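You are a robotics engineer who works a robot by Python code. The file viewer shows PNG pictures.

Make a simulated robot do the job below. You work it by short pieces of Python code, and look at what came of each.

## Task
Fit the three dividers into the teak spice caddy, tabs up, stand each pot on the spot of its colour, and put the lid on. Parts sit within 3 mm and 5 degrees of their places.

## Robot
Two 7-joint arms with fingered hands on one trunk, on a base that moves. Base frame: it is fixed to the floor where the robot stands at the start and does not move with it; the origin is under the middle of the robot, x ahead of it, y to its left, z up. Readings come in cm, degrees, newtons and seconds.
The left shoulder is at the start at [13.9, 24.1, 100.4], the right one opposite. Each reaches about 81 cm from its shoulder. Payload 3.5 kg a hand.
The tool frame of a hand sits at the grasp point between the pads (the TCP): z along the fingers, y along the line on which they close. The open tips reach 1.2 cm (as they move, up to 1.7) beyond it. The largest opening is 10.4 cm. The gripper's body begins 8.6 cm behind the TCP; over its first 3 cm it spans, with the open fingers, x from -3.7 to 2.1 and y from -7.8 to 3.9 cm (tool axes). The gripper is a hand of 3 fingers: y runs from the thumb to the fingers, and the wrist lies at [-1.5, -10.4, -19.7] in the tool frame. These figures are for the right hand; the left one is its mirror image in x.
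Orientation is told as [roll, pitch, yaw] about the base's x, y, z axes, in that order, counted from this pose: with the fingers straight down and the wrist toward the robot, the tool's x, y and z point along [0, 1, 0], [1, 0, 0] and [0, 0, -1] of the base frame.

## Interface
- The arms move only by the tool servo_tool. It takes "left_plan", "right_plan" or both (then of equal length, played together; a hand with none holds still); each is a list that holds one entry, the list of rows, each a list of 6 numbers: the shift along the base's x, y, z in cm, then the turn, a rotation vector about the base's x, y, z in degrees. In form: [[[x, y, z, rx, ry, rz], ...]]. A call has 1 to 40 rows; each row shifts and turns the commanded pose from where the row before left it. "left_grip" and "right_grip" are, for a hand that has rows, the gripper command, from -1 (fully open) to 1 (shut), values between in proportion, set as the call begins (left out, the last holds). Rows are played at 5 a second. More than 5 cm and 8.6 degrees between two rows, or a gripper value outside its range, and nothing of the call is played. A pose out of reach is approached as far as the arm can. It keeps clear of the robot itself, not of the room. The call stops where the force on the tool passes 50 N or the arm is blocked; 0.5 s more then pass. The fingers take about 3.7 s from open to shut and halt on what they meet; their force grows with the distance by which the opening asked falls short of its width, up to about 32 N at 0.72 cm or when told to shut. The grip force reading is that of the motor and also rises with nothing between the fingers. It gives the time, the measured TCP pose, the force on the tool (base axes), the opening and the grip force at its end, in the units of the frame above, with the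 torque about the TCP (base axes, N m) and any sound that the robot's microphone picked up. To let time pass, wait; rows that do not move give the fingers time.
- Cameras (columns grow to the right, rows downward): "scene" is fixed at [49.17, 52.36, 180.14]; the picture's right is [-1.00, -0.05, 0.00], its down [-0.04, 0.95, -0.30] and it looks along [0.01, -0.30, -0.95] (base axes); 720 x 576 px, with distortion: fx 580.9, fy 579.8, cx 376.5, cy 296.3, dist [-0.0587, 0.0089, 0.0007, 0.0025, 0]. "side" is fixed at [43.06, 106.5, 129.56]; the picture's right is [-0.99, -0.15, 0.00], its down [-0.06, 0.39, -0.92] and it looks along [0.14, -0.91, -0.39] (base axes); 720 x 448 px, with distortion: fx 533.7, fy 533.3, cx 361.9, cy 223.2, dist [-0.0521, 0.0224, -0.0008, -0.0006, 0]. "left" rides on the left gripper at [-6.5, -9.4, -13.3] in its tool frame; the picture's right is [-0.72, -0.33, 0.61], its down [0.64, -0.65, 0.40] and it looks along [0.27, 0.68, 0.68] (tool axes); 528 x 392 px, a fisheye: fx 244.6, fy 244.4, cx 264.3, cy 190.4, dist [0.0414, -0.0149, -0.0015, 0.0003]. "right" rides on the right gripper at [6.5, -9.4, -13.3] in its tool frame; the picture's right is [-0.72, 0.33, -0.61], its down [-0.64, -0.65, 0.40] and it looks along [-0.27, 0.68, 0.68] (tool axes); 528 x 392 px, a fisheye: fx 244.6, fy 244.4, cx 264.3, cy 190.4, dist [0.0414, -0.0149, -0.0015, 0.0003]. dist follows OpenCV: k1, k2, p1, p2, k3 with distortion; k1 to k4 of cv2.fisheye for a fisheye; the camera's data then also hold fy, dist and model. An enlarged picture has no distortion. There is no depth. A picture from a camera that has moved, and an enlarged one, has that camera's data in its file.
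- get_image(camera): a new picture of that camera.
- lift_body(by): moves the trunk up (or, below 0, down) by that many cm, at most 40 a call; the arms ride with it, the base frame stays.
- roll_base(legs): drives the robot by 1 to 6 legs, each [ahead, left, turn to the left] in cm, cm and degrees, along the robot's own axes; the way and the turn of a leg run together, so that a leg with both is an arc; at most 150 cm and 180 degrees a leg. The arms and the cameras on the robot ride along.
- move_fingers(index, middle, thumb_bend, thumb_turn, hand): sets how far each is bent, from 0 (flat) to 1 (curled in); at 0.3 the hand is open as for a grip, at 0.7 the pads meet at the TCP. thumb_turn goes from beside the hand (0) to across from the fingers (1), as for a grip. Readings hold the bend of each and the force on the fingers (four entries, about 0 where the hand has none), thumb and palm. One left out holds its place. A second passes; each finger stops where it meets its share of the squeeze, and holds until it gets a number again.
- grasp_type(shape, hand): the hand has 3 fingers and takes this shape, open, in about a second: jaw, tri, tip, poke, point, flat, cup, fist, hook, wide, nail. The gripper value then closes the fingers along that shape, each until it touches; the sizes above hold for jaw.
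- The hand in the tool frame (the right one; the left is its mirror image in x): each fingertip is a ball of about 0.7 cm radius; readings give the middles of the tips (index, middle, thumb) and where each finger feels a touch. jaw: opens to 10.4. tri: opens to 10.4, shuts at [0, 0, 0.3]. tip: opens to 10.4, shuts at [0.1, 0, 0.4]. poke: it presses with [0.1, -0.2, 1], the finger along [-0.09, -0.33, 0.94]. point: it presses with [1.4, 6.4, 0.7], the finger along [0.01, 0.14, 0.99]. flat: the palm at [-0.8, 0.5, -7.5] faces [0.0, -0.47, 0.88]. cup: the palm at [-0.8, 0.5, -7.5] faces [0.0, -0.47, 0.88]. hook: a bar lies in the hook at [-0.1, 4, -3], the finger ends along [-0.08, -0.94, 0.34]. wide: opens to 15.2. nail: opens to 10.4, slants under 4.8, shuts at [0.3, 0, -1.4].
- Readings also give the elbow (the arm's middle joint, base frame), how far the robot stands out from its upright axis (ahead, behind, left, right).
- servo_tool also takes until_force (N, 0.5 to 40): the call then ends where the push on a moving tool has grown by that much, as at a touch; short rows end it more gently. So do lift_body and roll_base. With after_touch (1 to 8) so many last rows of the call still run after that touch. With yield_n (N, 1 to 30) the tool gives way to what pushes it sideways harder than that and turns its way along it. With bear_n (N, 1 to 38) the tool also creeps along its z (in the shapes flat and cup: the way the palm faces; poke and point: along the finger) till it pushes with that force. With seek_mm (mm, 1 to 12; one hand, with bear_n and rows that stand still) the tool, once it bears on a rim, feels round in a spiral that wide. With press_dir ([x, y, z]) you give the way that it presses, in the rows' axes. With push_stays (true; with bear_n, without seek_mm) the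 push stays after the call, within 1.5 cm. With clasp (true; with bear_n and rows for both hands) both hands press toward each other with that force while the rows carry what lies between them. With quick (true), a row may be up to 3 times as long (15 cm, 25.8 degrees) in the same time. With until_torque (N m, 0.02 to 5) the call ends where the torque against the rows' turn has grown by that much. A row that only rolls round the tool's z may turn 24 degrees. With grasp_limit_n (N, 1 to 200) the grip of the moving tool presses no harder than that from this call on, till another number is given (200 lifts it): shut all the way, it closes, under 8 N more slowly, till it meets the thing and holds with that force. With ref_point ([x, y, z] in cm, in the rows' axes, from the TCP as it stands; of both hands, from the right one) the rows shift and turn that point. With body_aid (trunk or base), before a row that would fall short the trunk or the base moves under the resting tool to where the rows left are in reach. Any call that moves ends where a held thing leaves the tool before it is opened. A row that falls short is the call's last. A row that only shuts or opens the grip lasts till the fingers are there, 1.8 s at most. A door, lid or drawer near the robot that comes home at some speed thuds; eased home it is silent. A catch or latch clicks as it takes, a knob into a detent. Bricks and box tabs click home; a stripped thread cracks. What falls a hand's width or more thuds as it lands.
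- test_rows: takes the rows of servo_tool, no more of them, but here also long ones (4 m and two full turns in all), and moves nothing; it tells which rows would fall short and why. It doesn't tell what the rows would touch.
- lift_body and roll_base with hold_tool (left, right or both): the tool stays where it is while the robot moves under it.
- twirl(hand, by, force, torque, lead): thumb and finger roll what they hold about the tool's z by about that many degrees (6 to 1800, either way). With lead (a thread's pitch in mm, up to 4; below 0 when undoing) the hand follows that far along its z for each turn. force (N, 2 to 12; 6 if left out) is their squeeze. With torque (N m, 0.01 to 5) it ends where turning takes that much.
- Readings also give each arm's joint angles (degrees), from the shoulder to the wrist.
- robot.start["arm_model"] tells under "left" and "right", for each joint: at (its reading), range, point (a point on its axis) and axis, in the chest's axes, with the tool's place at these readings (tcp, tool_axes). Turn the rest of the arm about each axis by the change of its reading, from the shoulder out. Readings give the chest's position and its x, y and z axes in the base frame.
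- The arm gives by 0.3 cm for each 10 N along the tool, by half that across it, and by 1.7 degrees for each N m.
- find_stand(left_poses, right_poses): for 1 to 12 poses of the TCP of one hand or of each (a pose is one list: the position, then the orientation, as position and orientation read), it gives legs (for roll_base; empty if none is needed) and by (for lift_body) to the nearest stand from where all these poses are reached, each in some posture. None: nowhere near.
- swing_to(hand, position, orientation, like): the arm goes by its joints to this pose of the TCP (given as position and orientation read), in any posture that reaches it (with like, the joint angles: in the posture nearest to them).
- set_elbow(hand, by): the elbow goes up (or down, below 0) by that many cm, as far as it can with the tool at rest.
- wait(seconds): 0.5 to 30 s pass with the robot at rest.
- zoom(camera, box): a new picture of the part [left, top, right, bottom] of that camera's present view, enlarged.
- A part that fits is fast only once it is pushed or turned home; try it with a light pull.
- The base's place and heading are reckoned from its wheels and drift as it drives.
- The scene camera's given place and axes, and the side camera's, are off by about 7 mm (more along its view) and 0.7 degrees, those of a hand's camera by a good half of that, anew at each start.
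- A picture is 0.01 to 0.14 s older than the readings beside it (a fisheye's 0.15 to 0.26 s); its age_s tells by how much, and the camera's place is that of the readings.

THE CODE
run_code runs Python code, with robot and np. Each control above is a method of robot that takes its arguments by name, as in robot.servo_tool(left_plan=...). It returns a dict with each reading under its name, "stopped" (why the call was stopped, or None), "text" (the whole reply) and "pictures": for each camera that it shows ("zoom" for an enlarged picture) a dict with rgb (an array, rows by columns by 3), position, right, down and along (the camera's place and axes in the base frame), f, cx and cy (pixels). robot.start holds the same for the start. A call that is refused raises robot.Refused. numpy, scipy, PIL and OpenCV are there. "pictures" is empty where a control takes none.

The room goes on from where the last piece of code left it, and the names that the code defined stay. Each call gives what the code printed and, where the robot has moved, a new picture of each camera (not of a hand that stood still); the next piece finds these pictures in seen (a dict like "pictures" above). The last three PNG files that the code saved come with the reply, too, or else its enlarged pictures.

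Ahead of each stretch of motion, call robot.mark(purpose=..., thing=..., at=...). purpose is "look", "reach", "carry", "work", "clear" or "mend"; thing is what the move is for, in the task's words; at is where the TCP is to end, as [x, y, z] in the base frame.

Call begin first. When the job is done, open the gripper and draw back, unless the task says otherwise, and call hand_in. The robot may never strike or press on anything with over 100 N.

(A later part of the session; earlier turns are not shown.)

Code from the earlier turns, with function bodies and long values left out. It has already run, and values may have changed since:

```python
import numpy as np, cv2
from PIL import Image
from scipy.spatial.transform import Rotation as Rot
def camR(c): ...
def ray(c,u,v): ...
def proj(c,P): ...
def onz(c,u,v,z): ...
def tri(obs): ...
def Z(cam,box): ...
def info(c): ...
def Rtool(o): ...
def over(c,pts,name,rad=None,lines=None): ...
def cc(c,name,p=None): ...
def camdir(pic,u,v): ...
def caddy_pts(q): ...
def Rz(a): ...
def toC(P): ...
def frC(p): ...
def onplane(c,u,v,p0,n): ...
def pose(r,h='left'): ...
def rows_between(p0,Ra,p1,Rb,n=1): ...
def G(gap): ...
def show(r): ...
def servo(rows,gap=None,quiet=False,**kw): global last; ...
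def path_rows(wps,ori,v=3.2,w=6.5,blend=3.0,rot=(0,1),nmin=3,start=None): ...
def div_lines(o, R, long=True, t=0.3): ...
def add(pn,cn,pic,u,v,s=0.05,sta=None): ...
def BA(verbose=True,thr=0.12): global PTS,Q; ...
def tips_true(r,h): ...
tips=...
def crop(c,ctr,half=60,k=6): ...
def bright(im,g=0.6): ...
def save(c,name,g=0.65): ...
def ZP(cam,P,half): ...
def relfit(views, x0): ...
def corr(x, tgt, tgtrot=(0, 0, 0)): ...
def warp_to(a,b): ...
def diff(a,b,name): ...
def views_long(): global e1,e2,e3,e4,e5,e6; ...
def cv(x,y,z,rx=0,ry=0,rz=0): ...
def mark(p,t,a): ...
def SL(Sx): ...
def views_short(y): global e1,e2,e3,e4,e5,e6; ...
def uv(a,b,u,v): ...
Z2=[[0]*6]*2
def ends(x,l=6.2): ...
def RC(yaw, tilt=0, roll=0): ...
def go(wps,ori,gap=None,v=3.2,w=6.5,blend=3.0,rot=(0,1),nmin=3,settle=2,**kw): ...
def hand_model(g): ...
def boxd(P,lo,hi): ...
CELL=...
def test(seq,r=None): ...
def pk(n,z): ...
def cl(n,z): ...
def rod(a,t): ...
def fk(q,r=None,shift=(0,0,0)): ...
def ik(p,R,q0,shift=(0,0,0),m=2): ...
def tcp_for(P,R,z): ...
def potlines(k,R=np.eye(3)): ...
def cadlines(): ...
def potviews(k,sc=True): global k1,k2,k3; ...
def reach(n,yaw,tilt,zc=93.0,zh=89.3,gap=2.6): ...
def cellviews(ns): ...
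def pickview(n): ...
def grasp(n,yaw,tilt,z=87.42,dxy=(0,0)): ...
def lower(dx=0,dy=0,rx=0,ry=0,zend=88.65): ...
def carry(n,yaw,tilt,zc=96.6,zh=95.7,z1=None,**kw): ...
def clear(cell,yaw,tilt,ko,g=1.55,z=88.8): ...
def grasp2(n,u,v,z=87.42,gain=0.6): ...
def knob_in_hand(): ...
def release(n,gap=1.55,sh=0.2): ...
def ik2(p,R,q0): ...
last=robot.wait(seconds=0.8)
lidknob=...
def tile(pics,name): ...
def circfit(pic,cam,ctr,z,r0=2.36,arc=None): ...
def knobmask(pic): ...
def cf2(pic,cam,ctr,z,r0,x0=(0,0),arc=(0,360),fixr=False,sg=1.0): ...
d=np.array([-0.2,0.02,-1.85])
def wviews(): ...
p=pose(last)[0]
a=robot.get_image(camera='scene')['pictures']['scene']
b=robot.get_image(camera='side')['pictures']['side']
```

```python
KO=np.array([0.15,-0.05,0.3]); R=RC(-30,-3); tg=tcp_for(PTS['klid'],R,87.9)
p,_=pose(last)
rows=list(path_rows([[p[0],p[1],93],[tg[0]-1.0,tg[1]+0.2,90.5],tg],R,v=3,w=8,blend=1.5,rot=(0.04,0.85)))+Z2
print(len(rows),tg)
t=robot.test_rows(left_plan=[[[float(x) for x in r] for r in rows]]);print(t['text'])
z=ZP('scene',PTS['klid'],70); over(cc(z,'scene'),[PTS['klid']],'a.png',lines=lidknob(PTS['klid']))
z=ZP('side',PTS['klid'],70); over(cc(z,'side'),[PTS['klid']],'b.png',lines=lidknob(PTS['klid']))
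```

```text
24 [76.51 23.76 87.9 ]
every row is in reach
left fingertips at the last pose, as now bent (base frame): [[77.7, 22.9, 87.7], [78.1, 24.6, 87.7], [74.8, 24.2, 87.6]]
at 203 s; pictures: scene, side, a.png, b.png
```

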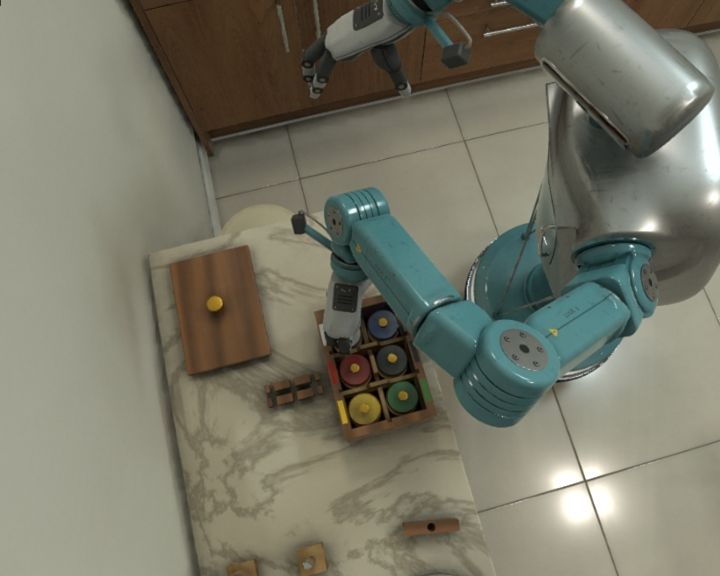

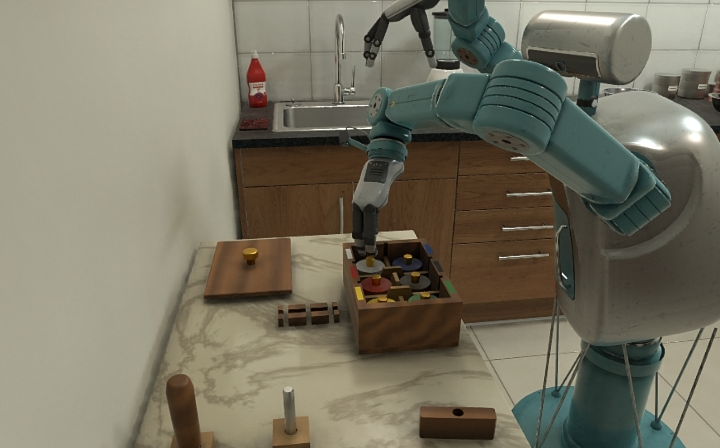

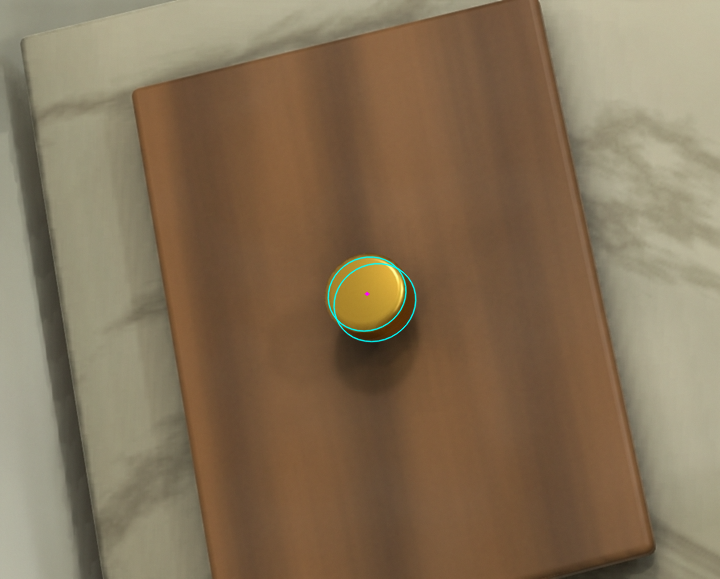

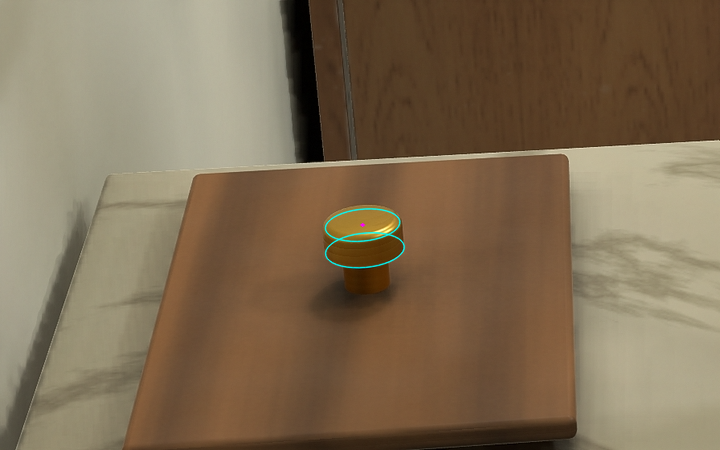

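```python
rows=list(path_rows([[p[0],p[1],93.8],[tg[0]-1.0,tg[1]+0.2,90.8],tg],R,v=3,w=8,blend=1.8,rot=(0.04,0.85)))+Z2
t=robot.test_rows(left_plan=[[[float(x) for x in r] for r in rows]]);print(t['text'])
if t['text'].startswith('every row'):
    mark('reach','lid',tcp_for(PTS['klid'],R,85.7))
    servo(rows,gap=4.3)
    print(tg, last['left_joint angles'], tips(last,'left'))
    z=ZP('left',PTS['klid'],60); over(cc(z,'left'),[PTS['klid']]+list(tips(last,'left')),'a.png',lines=lidknob(PTS['klid']))
    z=ZP('side',PTS['klid'],70); over(cc(z,'side'),list(tips(last,'left')),'b.png',rad=0.7,lines=lidknob(PTS['klid']))
```

```text
every row is in reach
left fingertips at the last pose, as now bent (base frame): [[77.8, 22.9, 87.6], [78.2, 24.5, 87.6], [74.9, 24.2, 87.6]]
t 208.0 stopped: None
  position [76.58, 23.92, 87.92]
  orientation [-0.2, -2.9, -13.3]
  wrist_force [-0.2, -0.1, -0.9]
  wrist_torque [-0.01, 0.02, 0.01]
  finger_gap 4.21
  finger_force 0.0
  fingertips [[-0.59, 2.84, 0.42], [1.05, 2.94, 0.47], [0.09, -2.91, 0.33]]
  finger forces [0.0, 0.0, 0.0, 0.0, 0.0, 0.0]
  joint angles [-53.7, 146.8, 71.4, 63.0, 95.1, -49.9, 18.4]
  elbow [39.86, 38.4, 106.98]
 + left_mean force [-0.39, -0.23, -0.33]
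 + right_mean force [-0.61, 0.43, 0.26]
 + left joints allow a turn about the tool's z of [10.0, -10.0]
[76.51 23.76 87.9 ] [-53.7, 146.8, 71.4, 63.0, 95.1, -49.9, 18.4] [[79.22 22.69 87.8 ]
 [79.69 24.26 87.75]
 [73.78 24.67 87.59]]
at 208 s; pictures: scene, left, side, a.png, b.png
```

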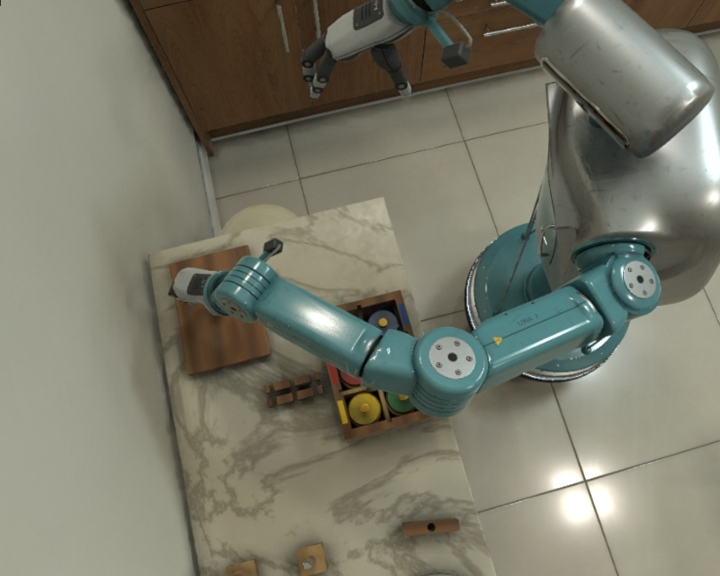

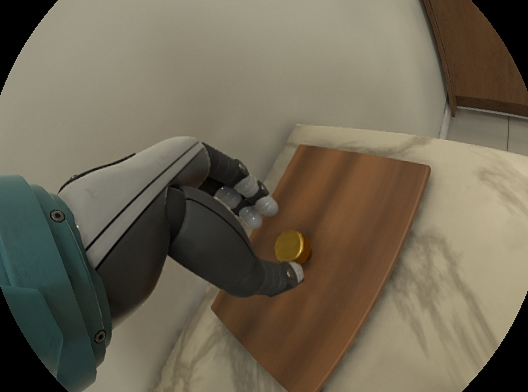

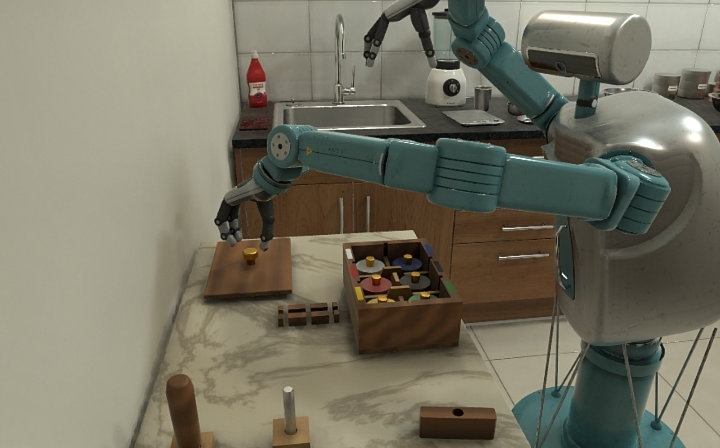

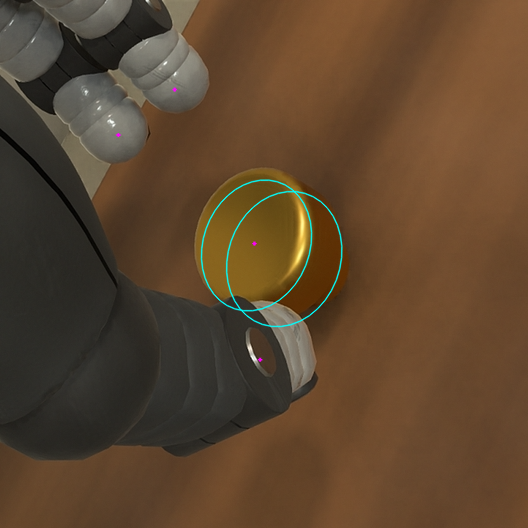

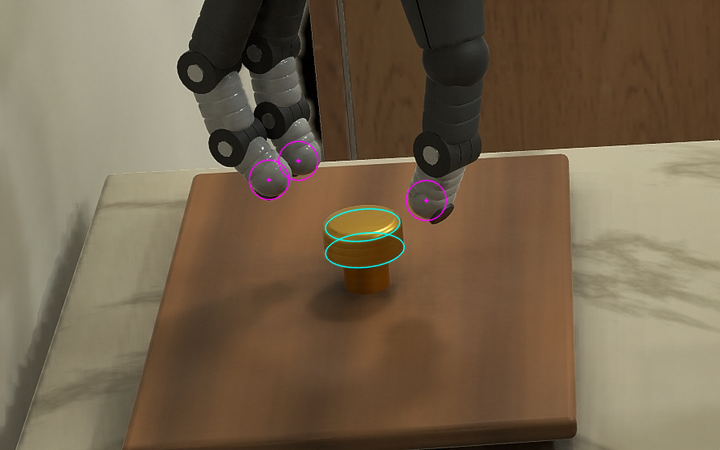

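```python
p,_=pose(last)
go([[p[0]-0.04,p[1]-0.14,85.7]],R,v=1.0,settle=0)
servo([[0]*6]*4,gap=0.0,grasp_limit_n=18)
print(last['text'])
print(tips(last,'left'))
z=ZP('left',PTS['klid'],60); over(cc(z,'left'),[PTS['klid']]+list(tips(last,'left')),'a.png',lines=lidknob(PTS['klid']))
z=ZP('side',PTS['klid'],70); over(cc(z,'side'),list(tips(last,'left')),'b.png',rad=0.7,lines=lidknob(PTS['klid']))
```

```text
t 209.1 stopped: None
  position [76.38, 23.75, 85.65]
  orientation [0.4, -3.0, -13.3]
  wrist_force [-0.3, 0.1, 0.9]
  wrist_torque [-0.02, 0.0, -0.01]
  finger_gap 4.21
  finger_force 0.0
  fingertips [[-0.59, 2.84, 0.42], [1.05, 2.94, 0.47], [0.09, -2.91, 0.33]]
  finger forces [0.0, 0.0, 0.0, 0.0, 0.0, 0.0]
  joint angles [-55.0, 146.2, 69.6, 65.3, 92.6, -46.9, 21.2]
  elbow [39.84, 38.66, 106.29]
 + left joints allow a turn about the tool's z of [20.0, -10.0]
t 211.1 stopped: None
  position [76.51, 23.81, 85.59]
  orientation [0.4, -3.0, -13.3]
  wrist_force [-0.2, -0.6, 0.0]
  wrist_torque [-0.02, 0.02, -0.04]
  finger_gap 2.14
  finger_force 12.2
  fingertips [[-0.57, 1.76, 0.38], [1.11, 1.8, 0.3], [0.08, -1.78, 0.33]]
  finger forces [7.3, 4.7, 0.0, 0.1, 12.2, 0.1]
  joint angles [-55.0, 146.2, 69.6, 65.4, 92.6, -46.8, 21.2]
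  elbow [39.84, 38.66, 106.29]
 + left_mean force [-0.3, -0.1, 0.04]
 + left_touch [[-0.25, 1.41, 0.34], [0.92, 1.28, 0.46], [-0.01, -1.33, 0.23]]
 + right_mean force [0.03, -0.02, -0.15]
 + left joints allow a turn about the tool's z of [20.0, -10.0]
time_s: 211.1
left_position: [76.51, 23.81, 85.59]
left_orientation: [0.4, -3.0, -13.3]
left_wrist_force: [-0.2, -0.6, 0.0]
left_mean force: [-0.3, -0.1, 0.04]
left_wrist_torque: [-0.02, 0.02, -0.04]
left_finger_gap: 2.14
left_finger_force: 12.2
left_shape: jaw
left_bend: [0.62, 0.62, 0.62, 1.0]
left_finger forces: [7.3, 4.7, 0.0, 0.1, 12.2, 0.1]
left_fingertips: [[-0.57, 1.76, 0.38], [1.11, 1.8, 0.3], [0.08, -1.78, 0.33]]
left_touch: [[-0.25, 1.41, 0.34], [0.92, 1.28, 0.46], [-0.01, -1.33, 0.23]]
left_joint angles: [-55.0, 146.2, 69.6, 65.4, 92.6, -46.8, 21.2]
left_elbow: [39.84, 38.66, 106.29]
right_position: [51.83, 3.42, 117.41]
right_orientation: [0.1, 0.0, 0.0]
right_wrist_force: [-0.3, -0.3, 0.6]
right_mean force: [0.03, -0.02, -0.15]
right_wrist_torque: [0.02, 0.02, -0.01]
right_finger_gap: 10.37
right_finger_force: 0.2
right_shape: jaw
right_bend: [0.3, 0.3, 0.3, 0.97]
right_finger forces: [0.0, 0.1, 0.0, 0.0, 0.1, 0.0]
right_fingertips: [[0.64, 5.85, 0.28], [-1.09, 5.88, 0.4], [-0.03, -5.91, 0.2]]
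right_joint angles: [147.0, -3.8, -61.4, 62.0, 76.1, -115.2, 62.9]
right_elbow: [37.07, -19.6, 119.6]
left joints allow a turn about the tool's z of: [20.0, -10.0]
trunk travel left (down, up): [-10.4, 65.0]
robot x, y, heading: [-0.08, 0.14, 0.0]
stands out: [82.2, 24.0, 45.9, 30.0]
chest position: [11.96, -0.05, 100.98]
chest axes: [[0.9424, 0.0, -0.3346], [0.0, 1.0, 0.0], [0.3346, 0.0, 0.9424]]
[[78.1  22.85 85.45]
 [78.52 24.48 85.54]
 [74.81 24.3  85.32]]
at 211 s; pictures: scene, left, side, a.png, b.png
```

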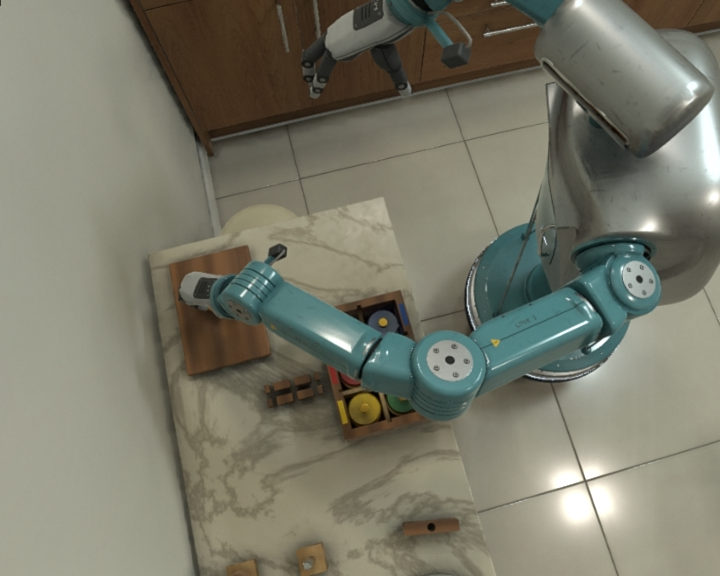

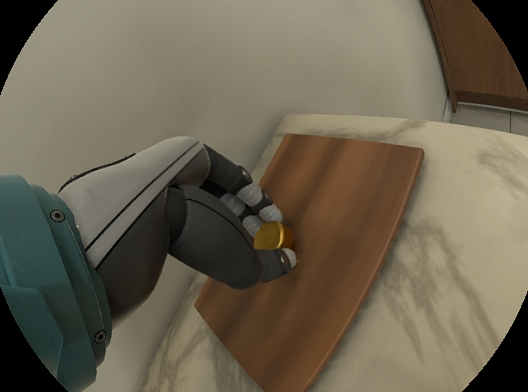

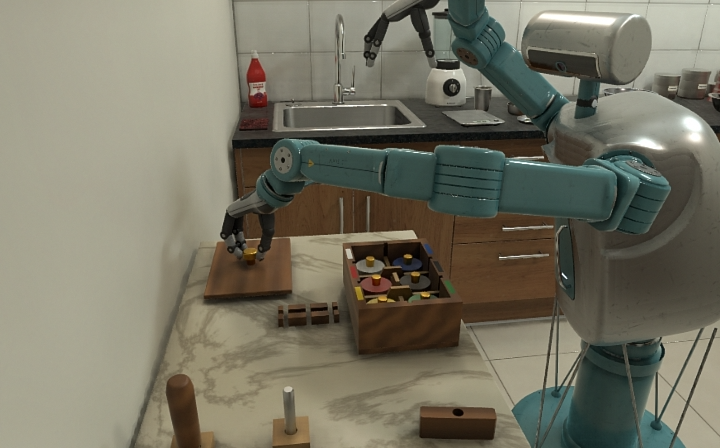

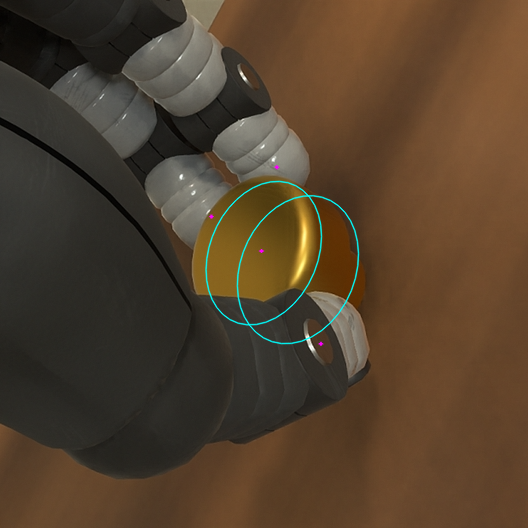

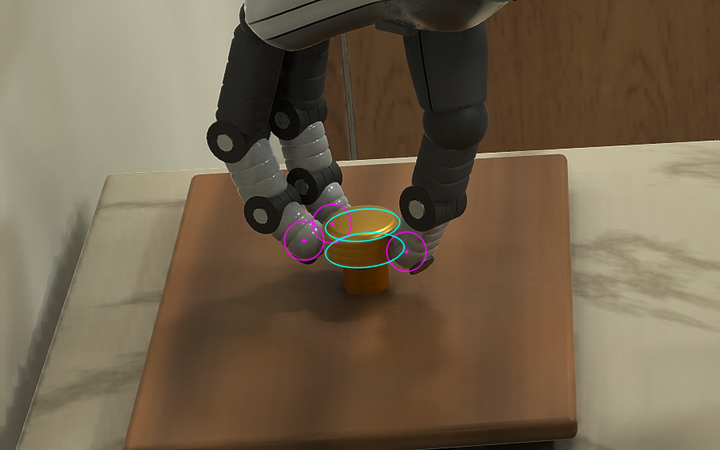

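```python
LG=dict(last); Lg_left=robot.get_image(camera='left')['pictures']['left']
pG,RG=pose(last)
dC=frC([0,0,0])[:2]-np.array(PTS['klid'][:2])
seat=np.r_[pG[:2]+dC,93.0]; print(seat)
mark('carry','lid',seat)
servo([[0,0,0.3,0,0,0],[0,0,0.6,0,0,0],[-0.1,0,0.7,0,0,0],[-0.1,0,0.4,0,0,0]]+Z2)
z=ZP('side',np.array(PTS['klid'])+[0,0,2],80); save(z,'b.png')
```

```text
[48.99 33.62 93.  ]
t 212.4 stopped: None
  position [76.12, 23.59, 87.68]
  orientation [0.4, -3.0, -13.3]
  wrist_force [0.2, 0.6, -2.3]
  wrist_torque [-0.03, 0.02, -0.02]
  finger_gap 2.0
  finger_force 17.7
  fingertips [[-0.66, 1.73, 0.35], [1.19, 1.72, 0.39], [0.03, -1.75, 0.27]]
  finger forces [9.3, 6.5, 0.0, 0.0, 15.4, 0.0]
  joint angles [-52.8, 146.0, 70.0, 65.8, 93.6, -49.0, 20.8]
  elbow [39.5, 39.01, 107.49]
 + left_mean force [0.04, -0.34, -2.59]
 + left_touch [[-0.32, 1.46, 0.42], [0.99, 1.35, 0.46], [0.04, -1.33, 0.33]]
 + right_mean force [0.0, 0.04, -0.03]
 + left joints allow a turn about the tool's z of [20.0, -10.0]
at 212 s; pictures: scene, left, side, b.png
```

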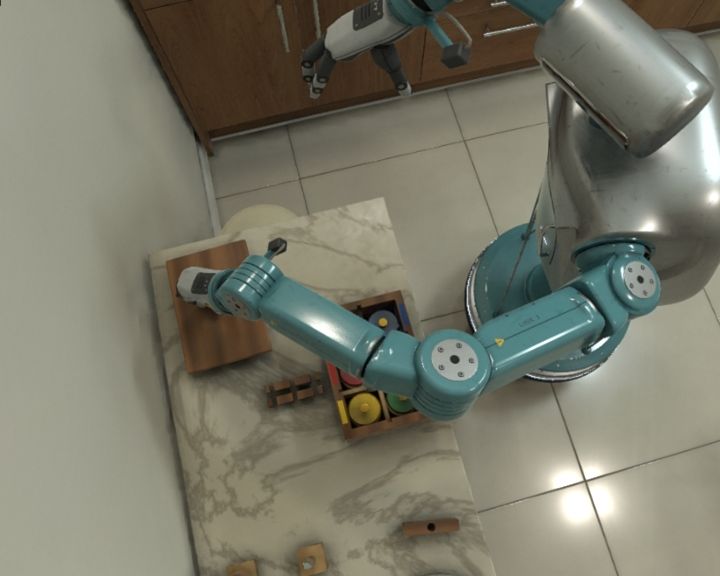

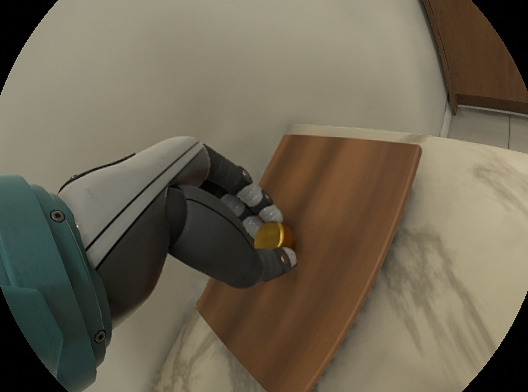

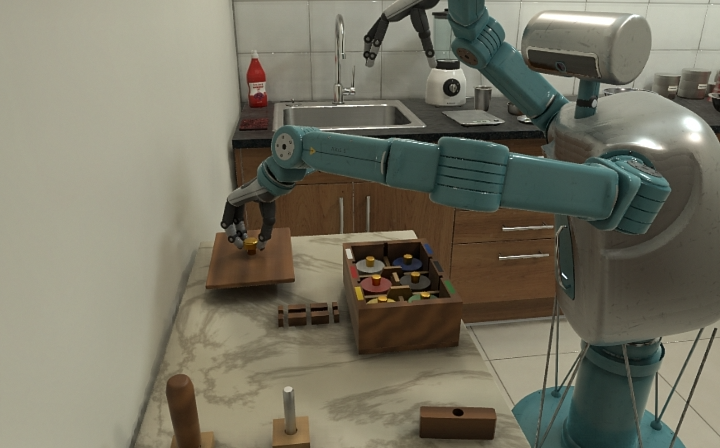

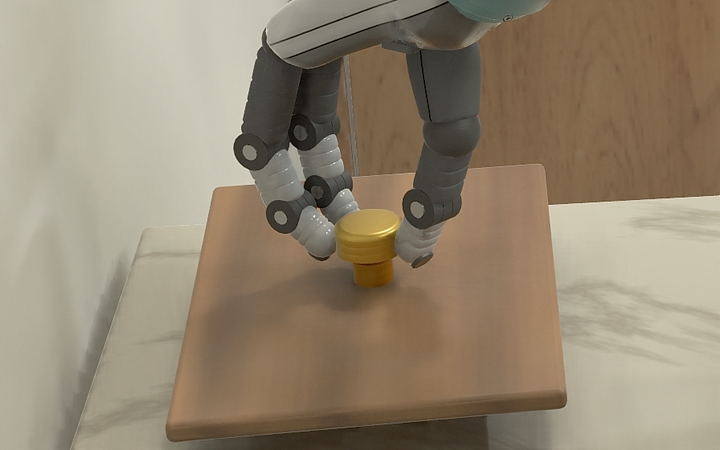

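```python
def lidlines(x,a=7.25,b=10.49,t=0.8):
    Rl=Rot.from_rotvec(np.radians(x[3:])).as_matrix()
    f=lambda P: frC(np.array(x[:3])+Rl@np.array(P,float))
    L=[np.array([f([sx*a,sy*b,z]) for sx,sy in[(1,1),(1,-1),(-1,-1),(-1,1),(1,1)]]) for z in(0,-t)]
    an=np.linspace(0,2*np.pi,40)
    L+=[np.array([f([r*np.cos(u),r*np.sin(u),z]) for u in an]) for r,z in[(1.3,2.45),(0.75,0)]]
    return L
p,_=pose(last)
x0=np.r_[toC(np.array(PTS['klid'])+(p-pG)-[0,0,2.45]),0,0,0]; print(x0)
zs=Z('side',[190,205,320,300]); zc=Z('scene',[140,228,320,385]); zl=Z('left',[170,100,460,390])
over(cc(zs,'side'),[],'a.png',lines=lidlines(x0)); over(cc(zc,'scene'),[],'b.png',lines=lidlines(x0)); over(cc(zl,'left'),[],'c.png',lines=lidlines(x0))
```

```text
[ 23.1  -17.42  85.69   0.     0.     0.  ]
at 212 s; pictures: a.png, b.png, c.png
```

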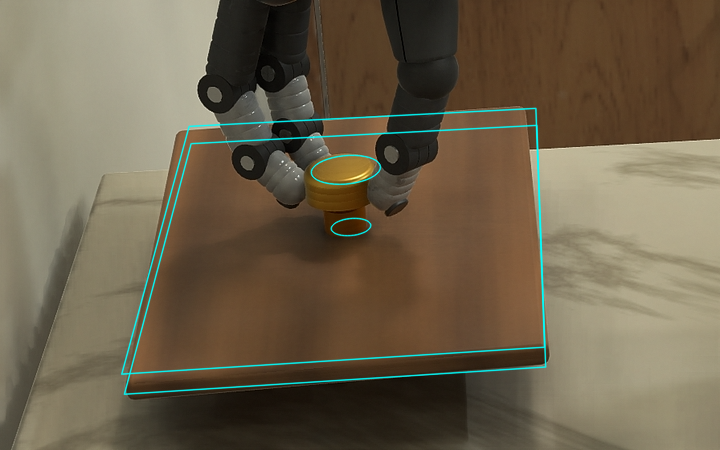

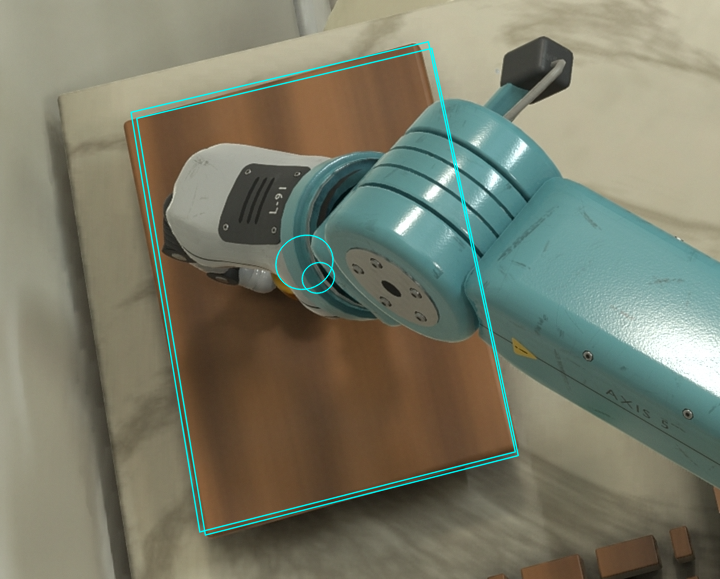

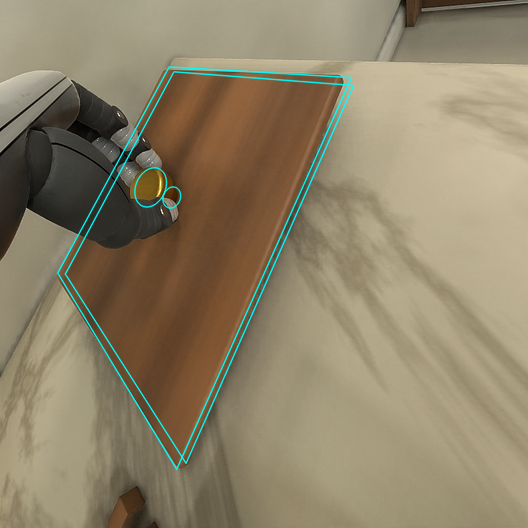

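```python
A,B=7.25,10.49
x=relfit([(zs,'side',[],[([A,-B,0],177,131),([-A,-B,0],527,105),([-A,B,0],550,343),([A,B,0],126,379)]),
          (zc,'scene',[],[([A,-B,0],123,121),([-A,-B,0],420,43),([-A,B,0],520,450),([A,B,0],205,537)])],x0)
c=corr(x,[0,0,92.7]); print(c)
p,Rn=pose(last); Rg=Rot.from_rotvec(np.radians(c[3:])).as_matrix()@Rn; tg=p+c[:3]; print(tg)
rows=list(path_rows([[74.3,24.0,92.3],[68.5,26.0,96.3],[tg[0]+1.5,tg[1]-0.5,96.0],tg],Rg,v=2.2,w=5,blend=3))+Z2
print(len(rows))
t=robot.test_rows(left_plan=[[[float(x) for x in r] for r in rows]]);print(t['text'])
P=p+np.cumsum(np.array(rows)[:,:3],0)
for q in P: print(np.round(toC(q),1))
```

```text
pose [23.181, -17.221, 85.75, 0.002, 0.417, 1.624] res [0.06 0.05 0.01 0.01 0.04 0.05 0.06 0.08]
[-27.18   9.82   6.95   0.12  -0.4   -1.62]
[48.94 33.41 94.63]
20
every row is in reach
left fingertips at the last pose, as now bent (base frame): [[50.6, 32.5, 94.4], [51.0, 34.2, 94.4], [47.4, 34.0, 94.3]]
[ 22.9 -17.4  88.1]
[ 22.5 -17.2  89.2]
[ 21.9 -16.8  90.9]
[ 20.8 -16.1  92.6]
[ 19.4 -15.1  94. ]
[ 17.9 -14.   95.1]
[ 16.2 -12.8  95.9]
[ 14.5 -11.5  96.2]
[ 12.8 -10.2  96.2]
[11.  -8.8 96.2]
[ 9.3 -7.5 96.2]
[ 7.5 -6.1 96.1]
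[ 5.8 -4.8 96.1]
[ 4.1 -3.4 96.1]
[ 2.4 -2.1 96. ]
[ 0.9 -1.1 95.6]
[ 0.1 -0.5 94.9]
[-0.1 -0.3 94.6]
[-0.1 -0.3 94.6]
[-0.1 -0.3 94.6]
at 212 s; pictures: scene, side
```

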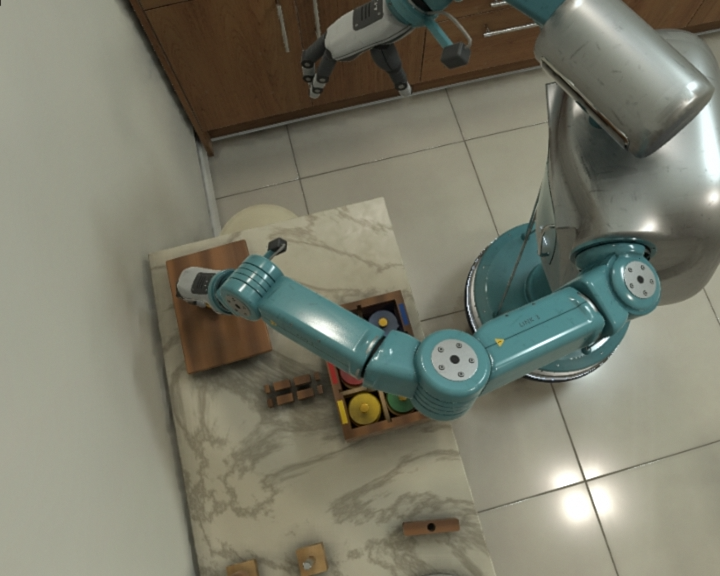

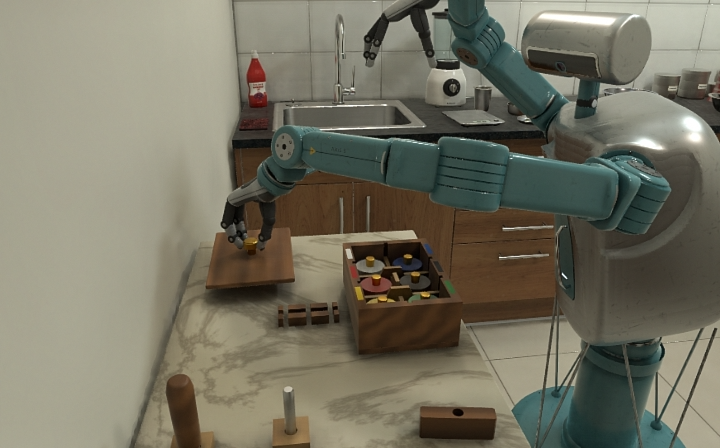

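```python
z1=Z('side',[325,230,475,330]); over(cc(z1,'side'),[],'a.png',lines=cadlines()); save(z1,'b.png')
z2=Z('scene',[300,280,460,450]); save(z2,'c.png')
```

```text
at 212 s; pictures: a.png, b.png, c.png
```

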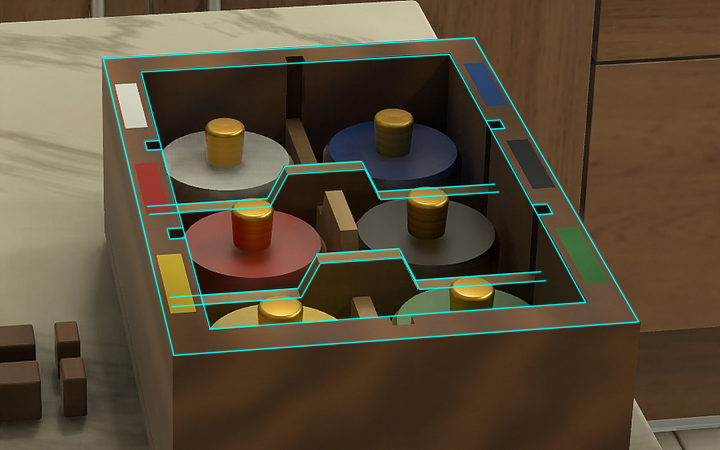

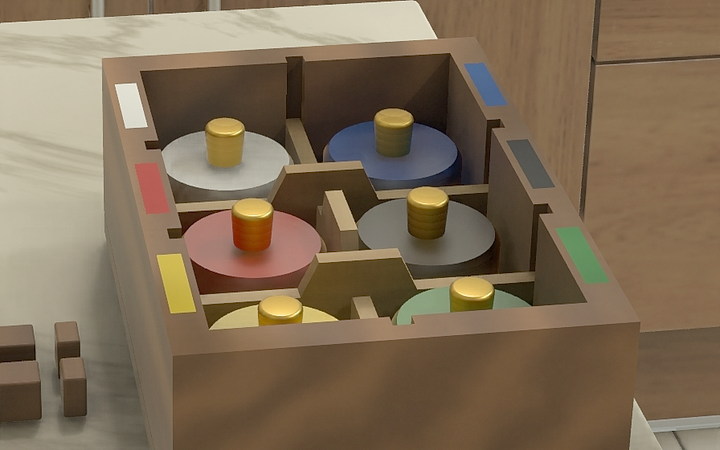

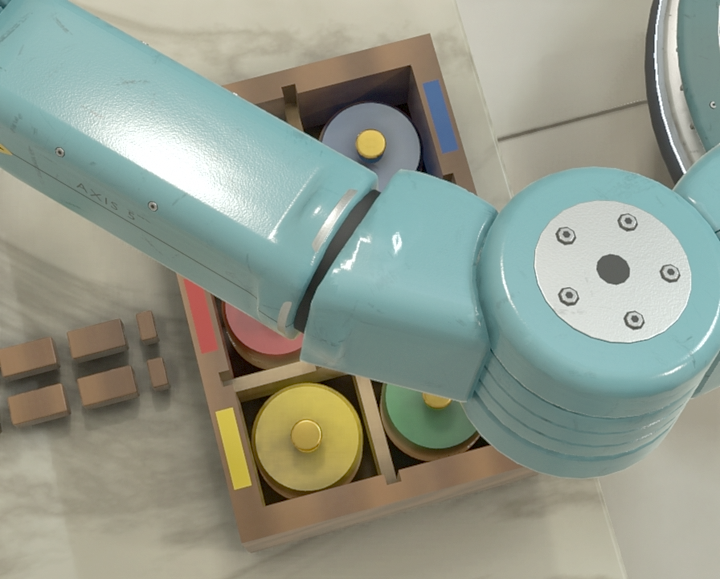

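```python
mark('carry','lid',[tg[0],tg[1],92.8])
servo(rows)
x1=np.r_[0,0,92.7,0,0,0]
def lidviews(x):
    global zs,zc,zl
    zs=Z('side',[325,215,475,320]); zc=Z('scene',[295,280,465,450]); zl=Z('left',[170,100,460,390])
    for zz,cam,f in[(zs,'side','a.png'),(zc,'scene','b.png'),(zl,'left','c.png')]:
        over(cc(zz,cam),[],f,lines=lidlines(x)+cadlines()[:1])
lidviews(x1); print(tg)
```

```text
t 216.5 stopped: None
  position [49.19, 33.59, 94.54]
  orientation [0.5, -3.3, -15.2]
  wrist_force [-0.6, 0.0, -2.8]
  wrist_torque [-0.03, -0.02, 0.0]
  finger_gap 2.01
  finger_force 18.2
  fingertips [[-0.73, 1.71, 0.35], [1.11, 1.81, 0.4], [0.09, -1.8, 0.31]]
  finger forces [8.7, 7.5, 0.0, 0.1, 16.0, 0.0]
  joint angles [-21.9, 94.2, 69.1, 127.1, 90.7, -74.1, 28.2]
  elbow [18.09, 53.67, 103.59]
 + left_mean force [-0.66, -0.01, -2.29]
 + left_touch [[-0.5, 1.27, 0.37], [0.96, 1.28, 0.4], [0.08, -1.23, 0.35]]
 + right_mean force [-0.3, -0.3, 0.33]
 + left joints allow a turn about the tool's z of [190.0, -150.0]
[48.94 33.41 94.63]
at 217 s; pictures: scene, left, side, a.png, b.png, c.png
```

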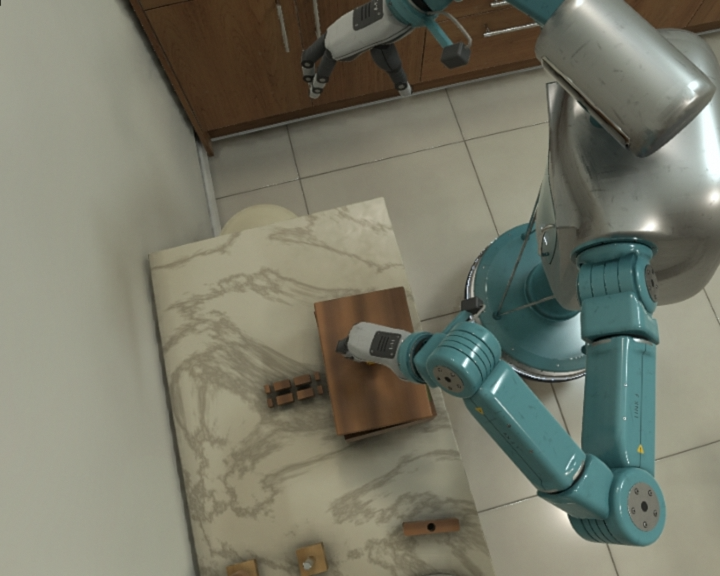

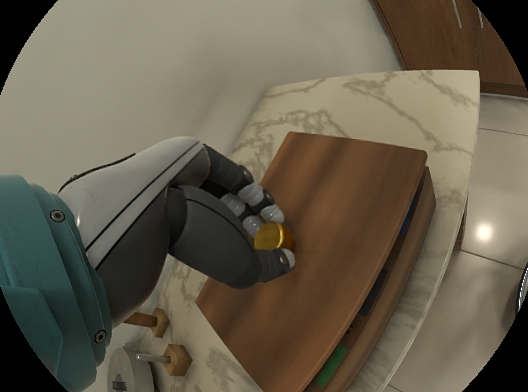

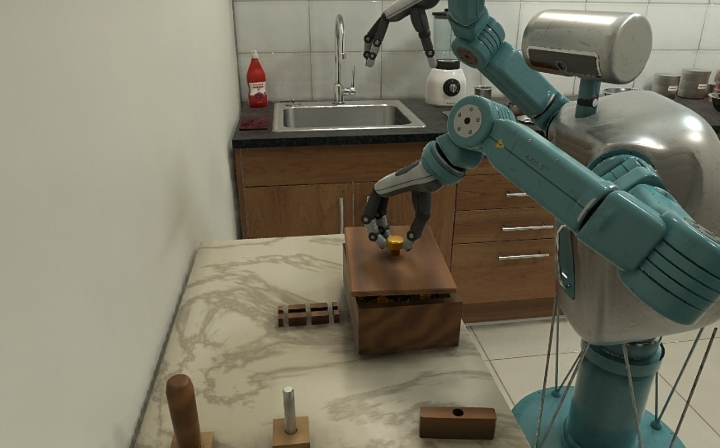

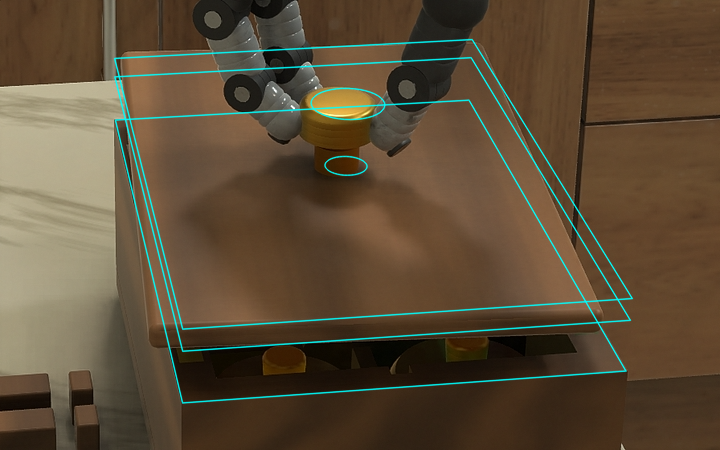

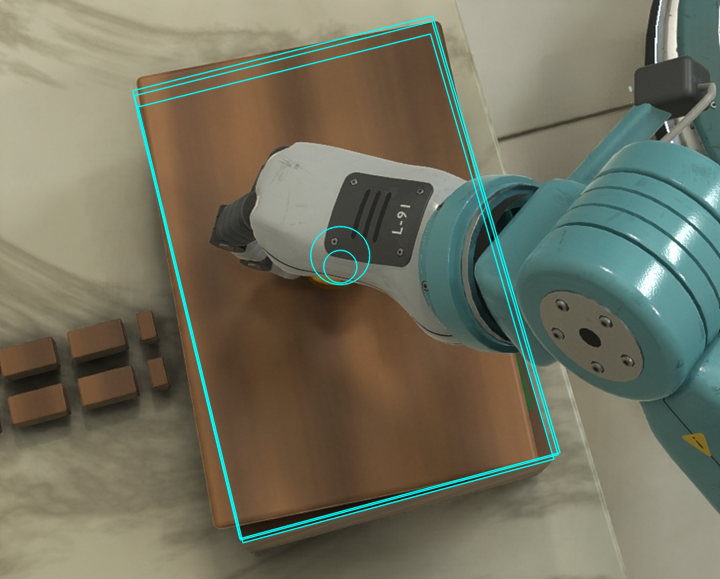

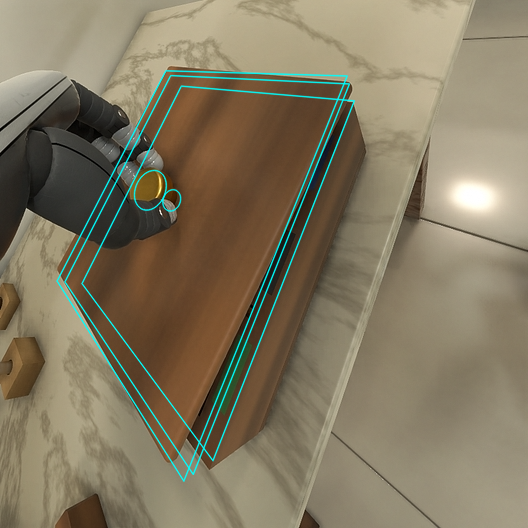

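```python
save(zs,'a.png');save(zc,'b.png');save(zl,'c.png')
```

```text
at 217 s; pictures: a.png, b.png, c.png
```

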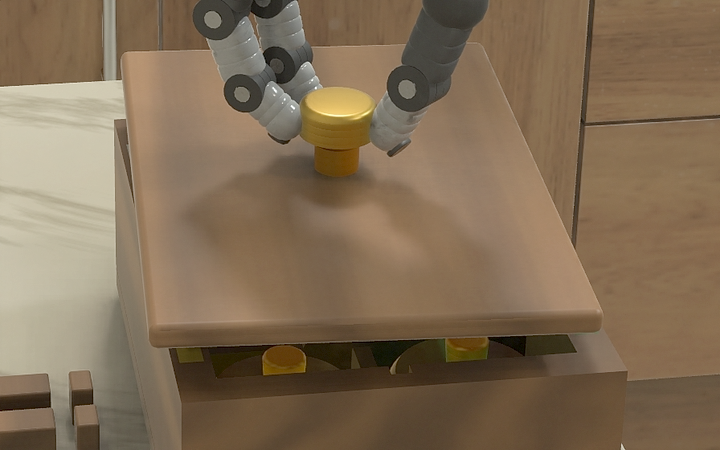

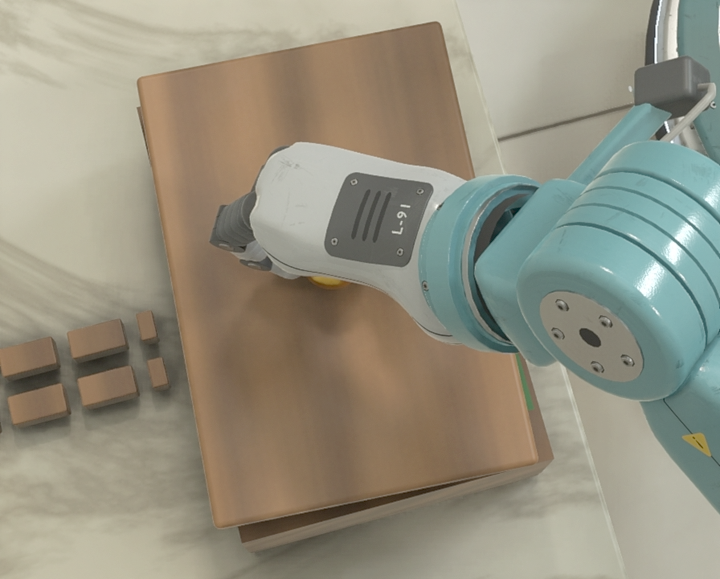

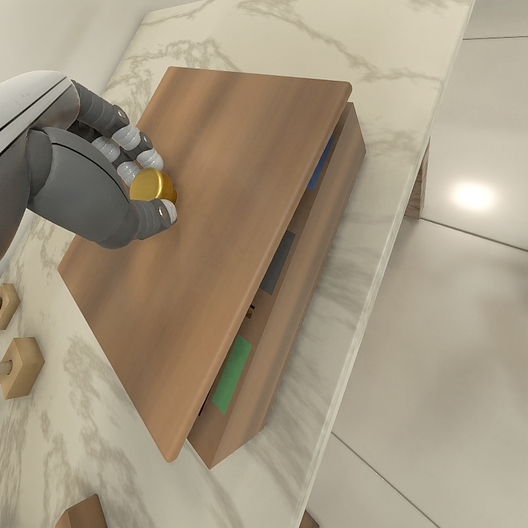

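```python
refS=[([A,-B,90],114,120),([A,B,90],181.5,403),([-A,B,90],627,371)]
refC=[([A,-B,90],137,108),([A,B,90],242,543),([-A,B,90],554,459)]
x=relfit([(zs,'side',refS,[([A,-B,0],121,52),([-A,-B,0],481,41.5),([-A,B,0],604,311),([A,B,0],149,326),([-A,B,-.8],602,332),([A,B,-.8],150,348),([0,0,2.45],338,102)]),
          (zc,'scene',refC,[([A,-B,0],136,77),([-A,-B,0],440,20.5),([-A,B,0],540,459),([A,B,0],214,527)])],x1)
c=corr(x,[0,0,91.8]); print(c)
```

```text
side ref shift [-0.   -0.01  0.01]
scene ref shift [-0.01 -0.04  0.01]
pose [0.294, -0.291, 92.545, -0.557, -0.067, -3.459] res [0.01 0.03 0.04 0.04 0.02 0.02 0.1  0.07 0.1  0.14 0.06]
[-0.36  0.17 -0.74  0.51  0.22  3.46]
at 217 s; pictures: none, as the robot has not moved
```

```python
cc_=c.copy(); cc_[:2]*=0.75
servo([cc_*w for w in(0.15,0.3,0.3,0.18,0.07)]+Z2)
x1=np.r_[0,0,91.8,0,0,0]; lidviews(x1)
```

```text
t 218.0 stopped: None
  position [48.75, 33.54, 94.07]
  orientation [0.7, -3.3, -11.7]
  wrist_force [-0.4, -0.8, -2.9]
  wrist_torque [0.01, 0.02, -0.05]
  finger_gap 2.05
  finger_force 17.4
  fingertips [[-0.73, 1.71, 0.35], [1.08, 1.76, 0.4], [0.01, -1.8, 0.33]]
  finger forces [9.8, 7.0, 0.0, 0.1, 16.4, 0.1]
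  joint angles [-21.8, 93.4, 68.7, 129.5, 87.7, -75.5, 33.0]
  elbow [17.49, 54.13, 103.36]
 + left_mean force [-0.47, 0.05, -2.65]
 + left_touch [[-0.47, 1.27, 0.26], [0.88, 1.37, 0.29], [-0.04, -1.34, 0.31]]
 + right_mean force [-0.01, -0.13, 0.03]
 + left joints allow a turn about the tool's z of [190.0, -140.0]
at 218 s; pictures: scene, left, side, a.png, b.png, c.png
```

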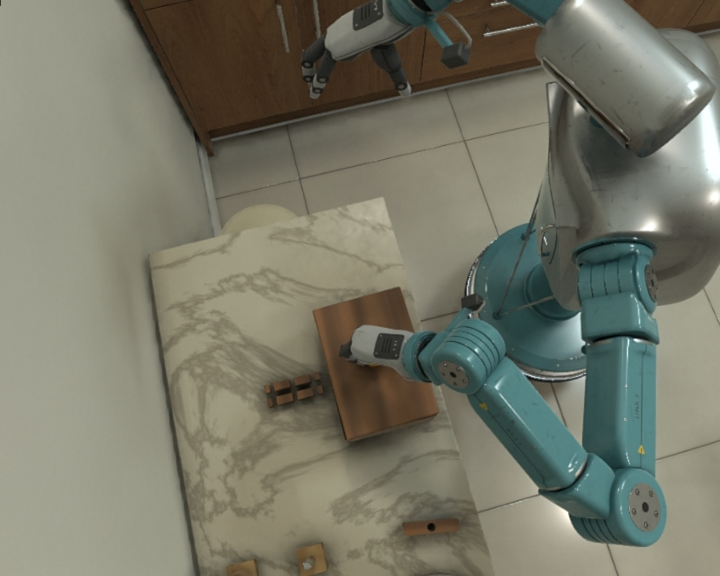

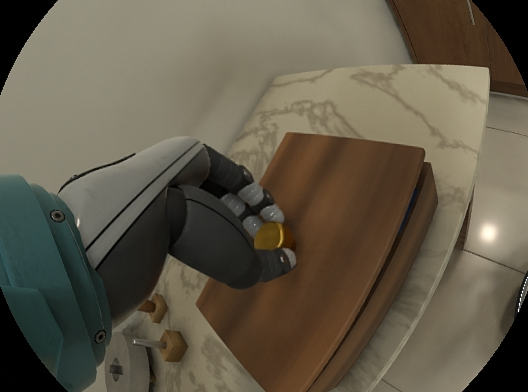

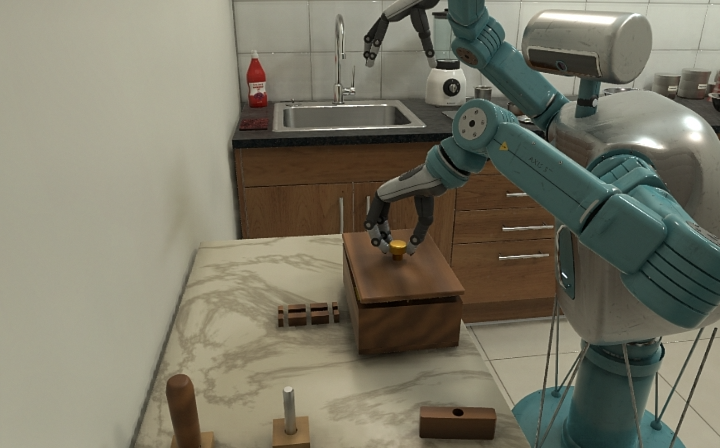

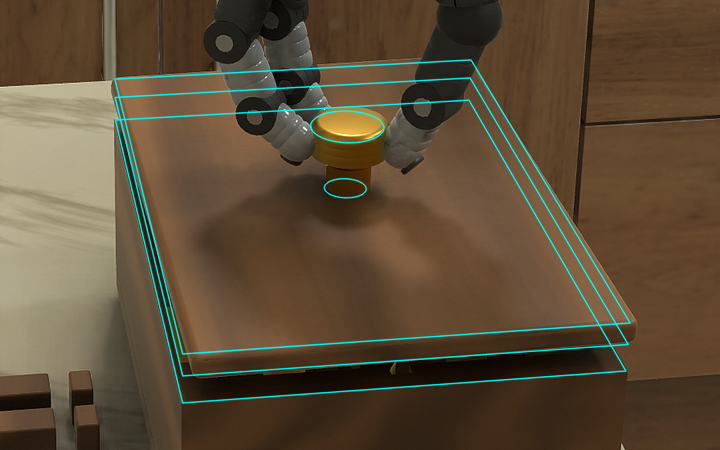

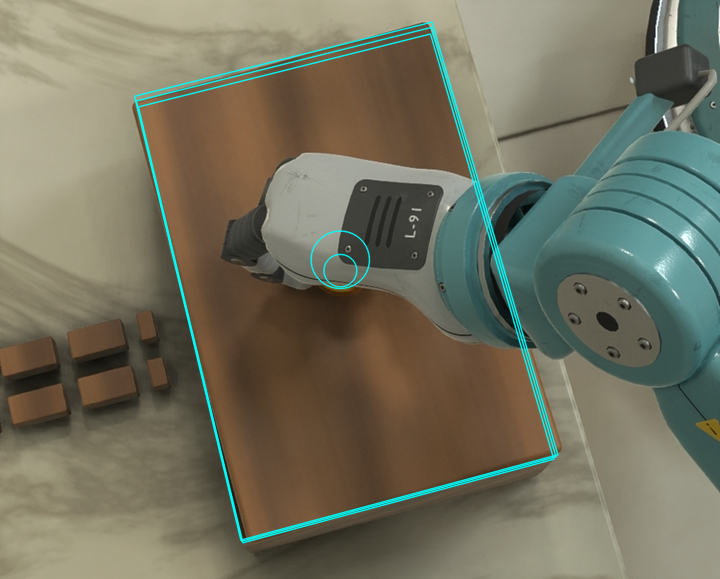

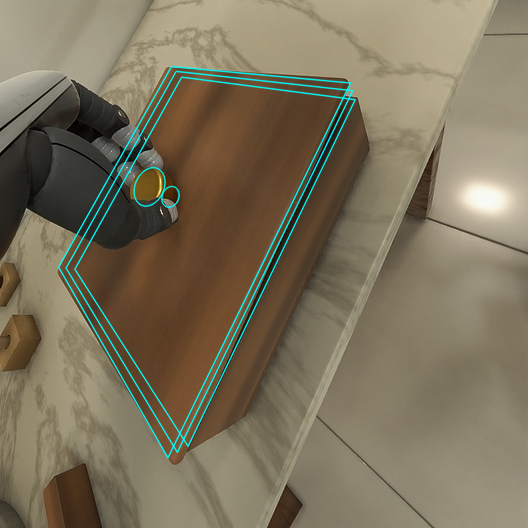

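```python
zs0=zs
lidviews(x1)
save(zs,'a.png');save(zc,'b.png');save(zs0,'c.png')
```

```text
at 218 s; pictures: a.png, b.png, c.png
```

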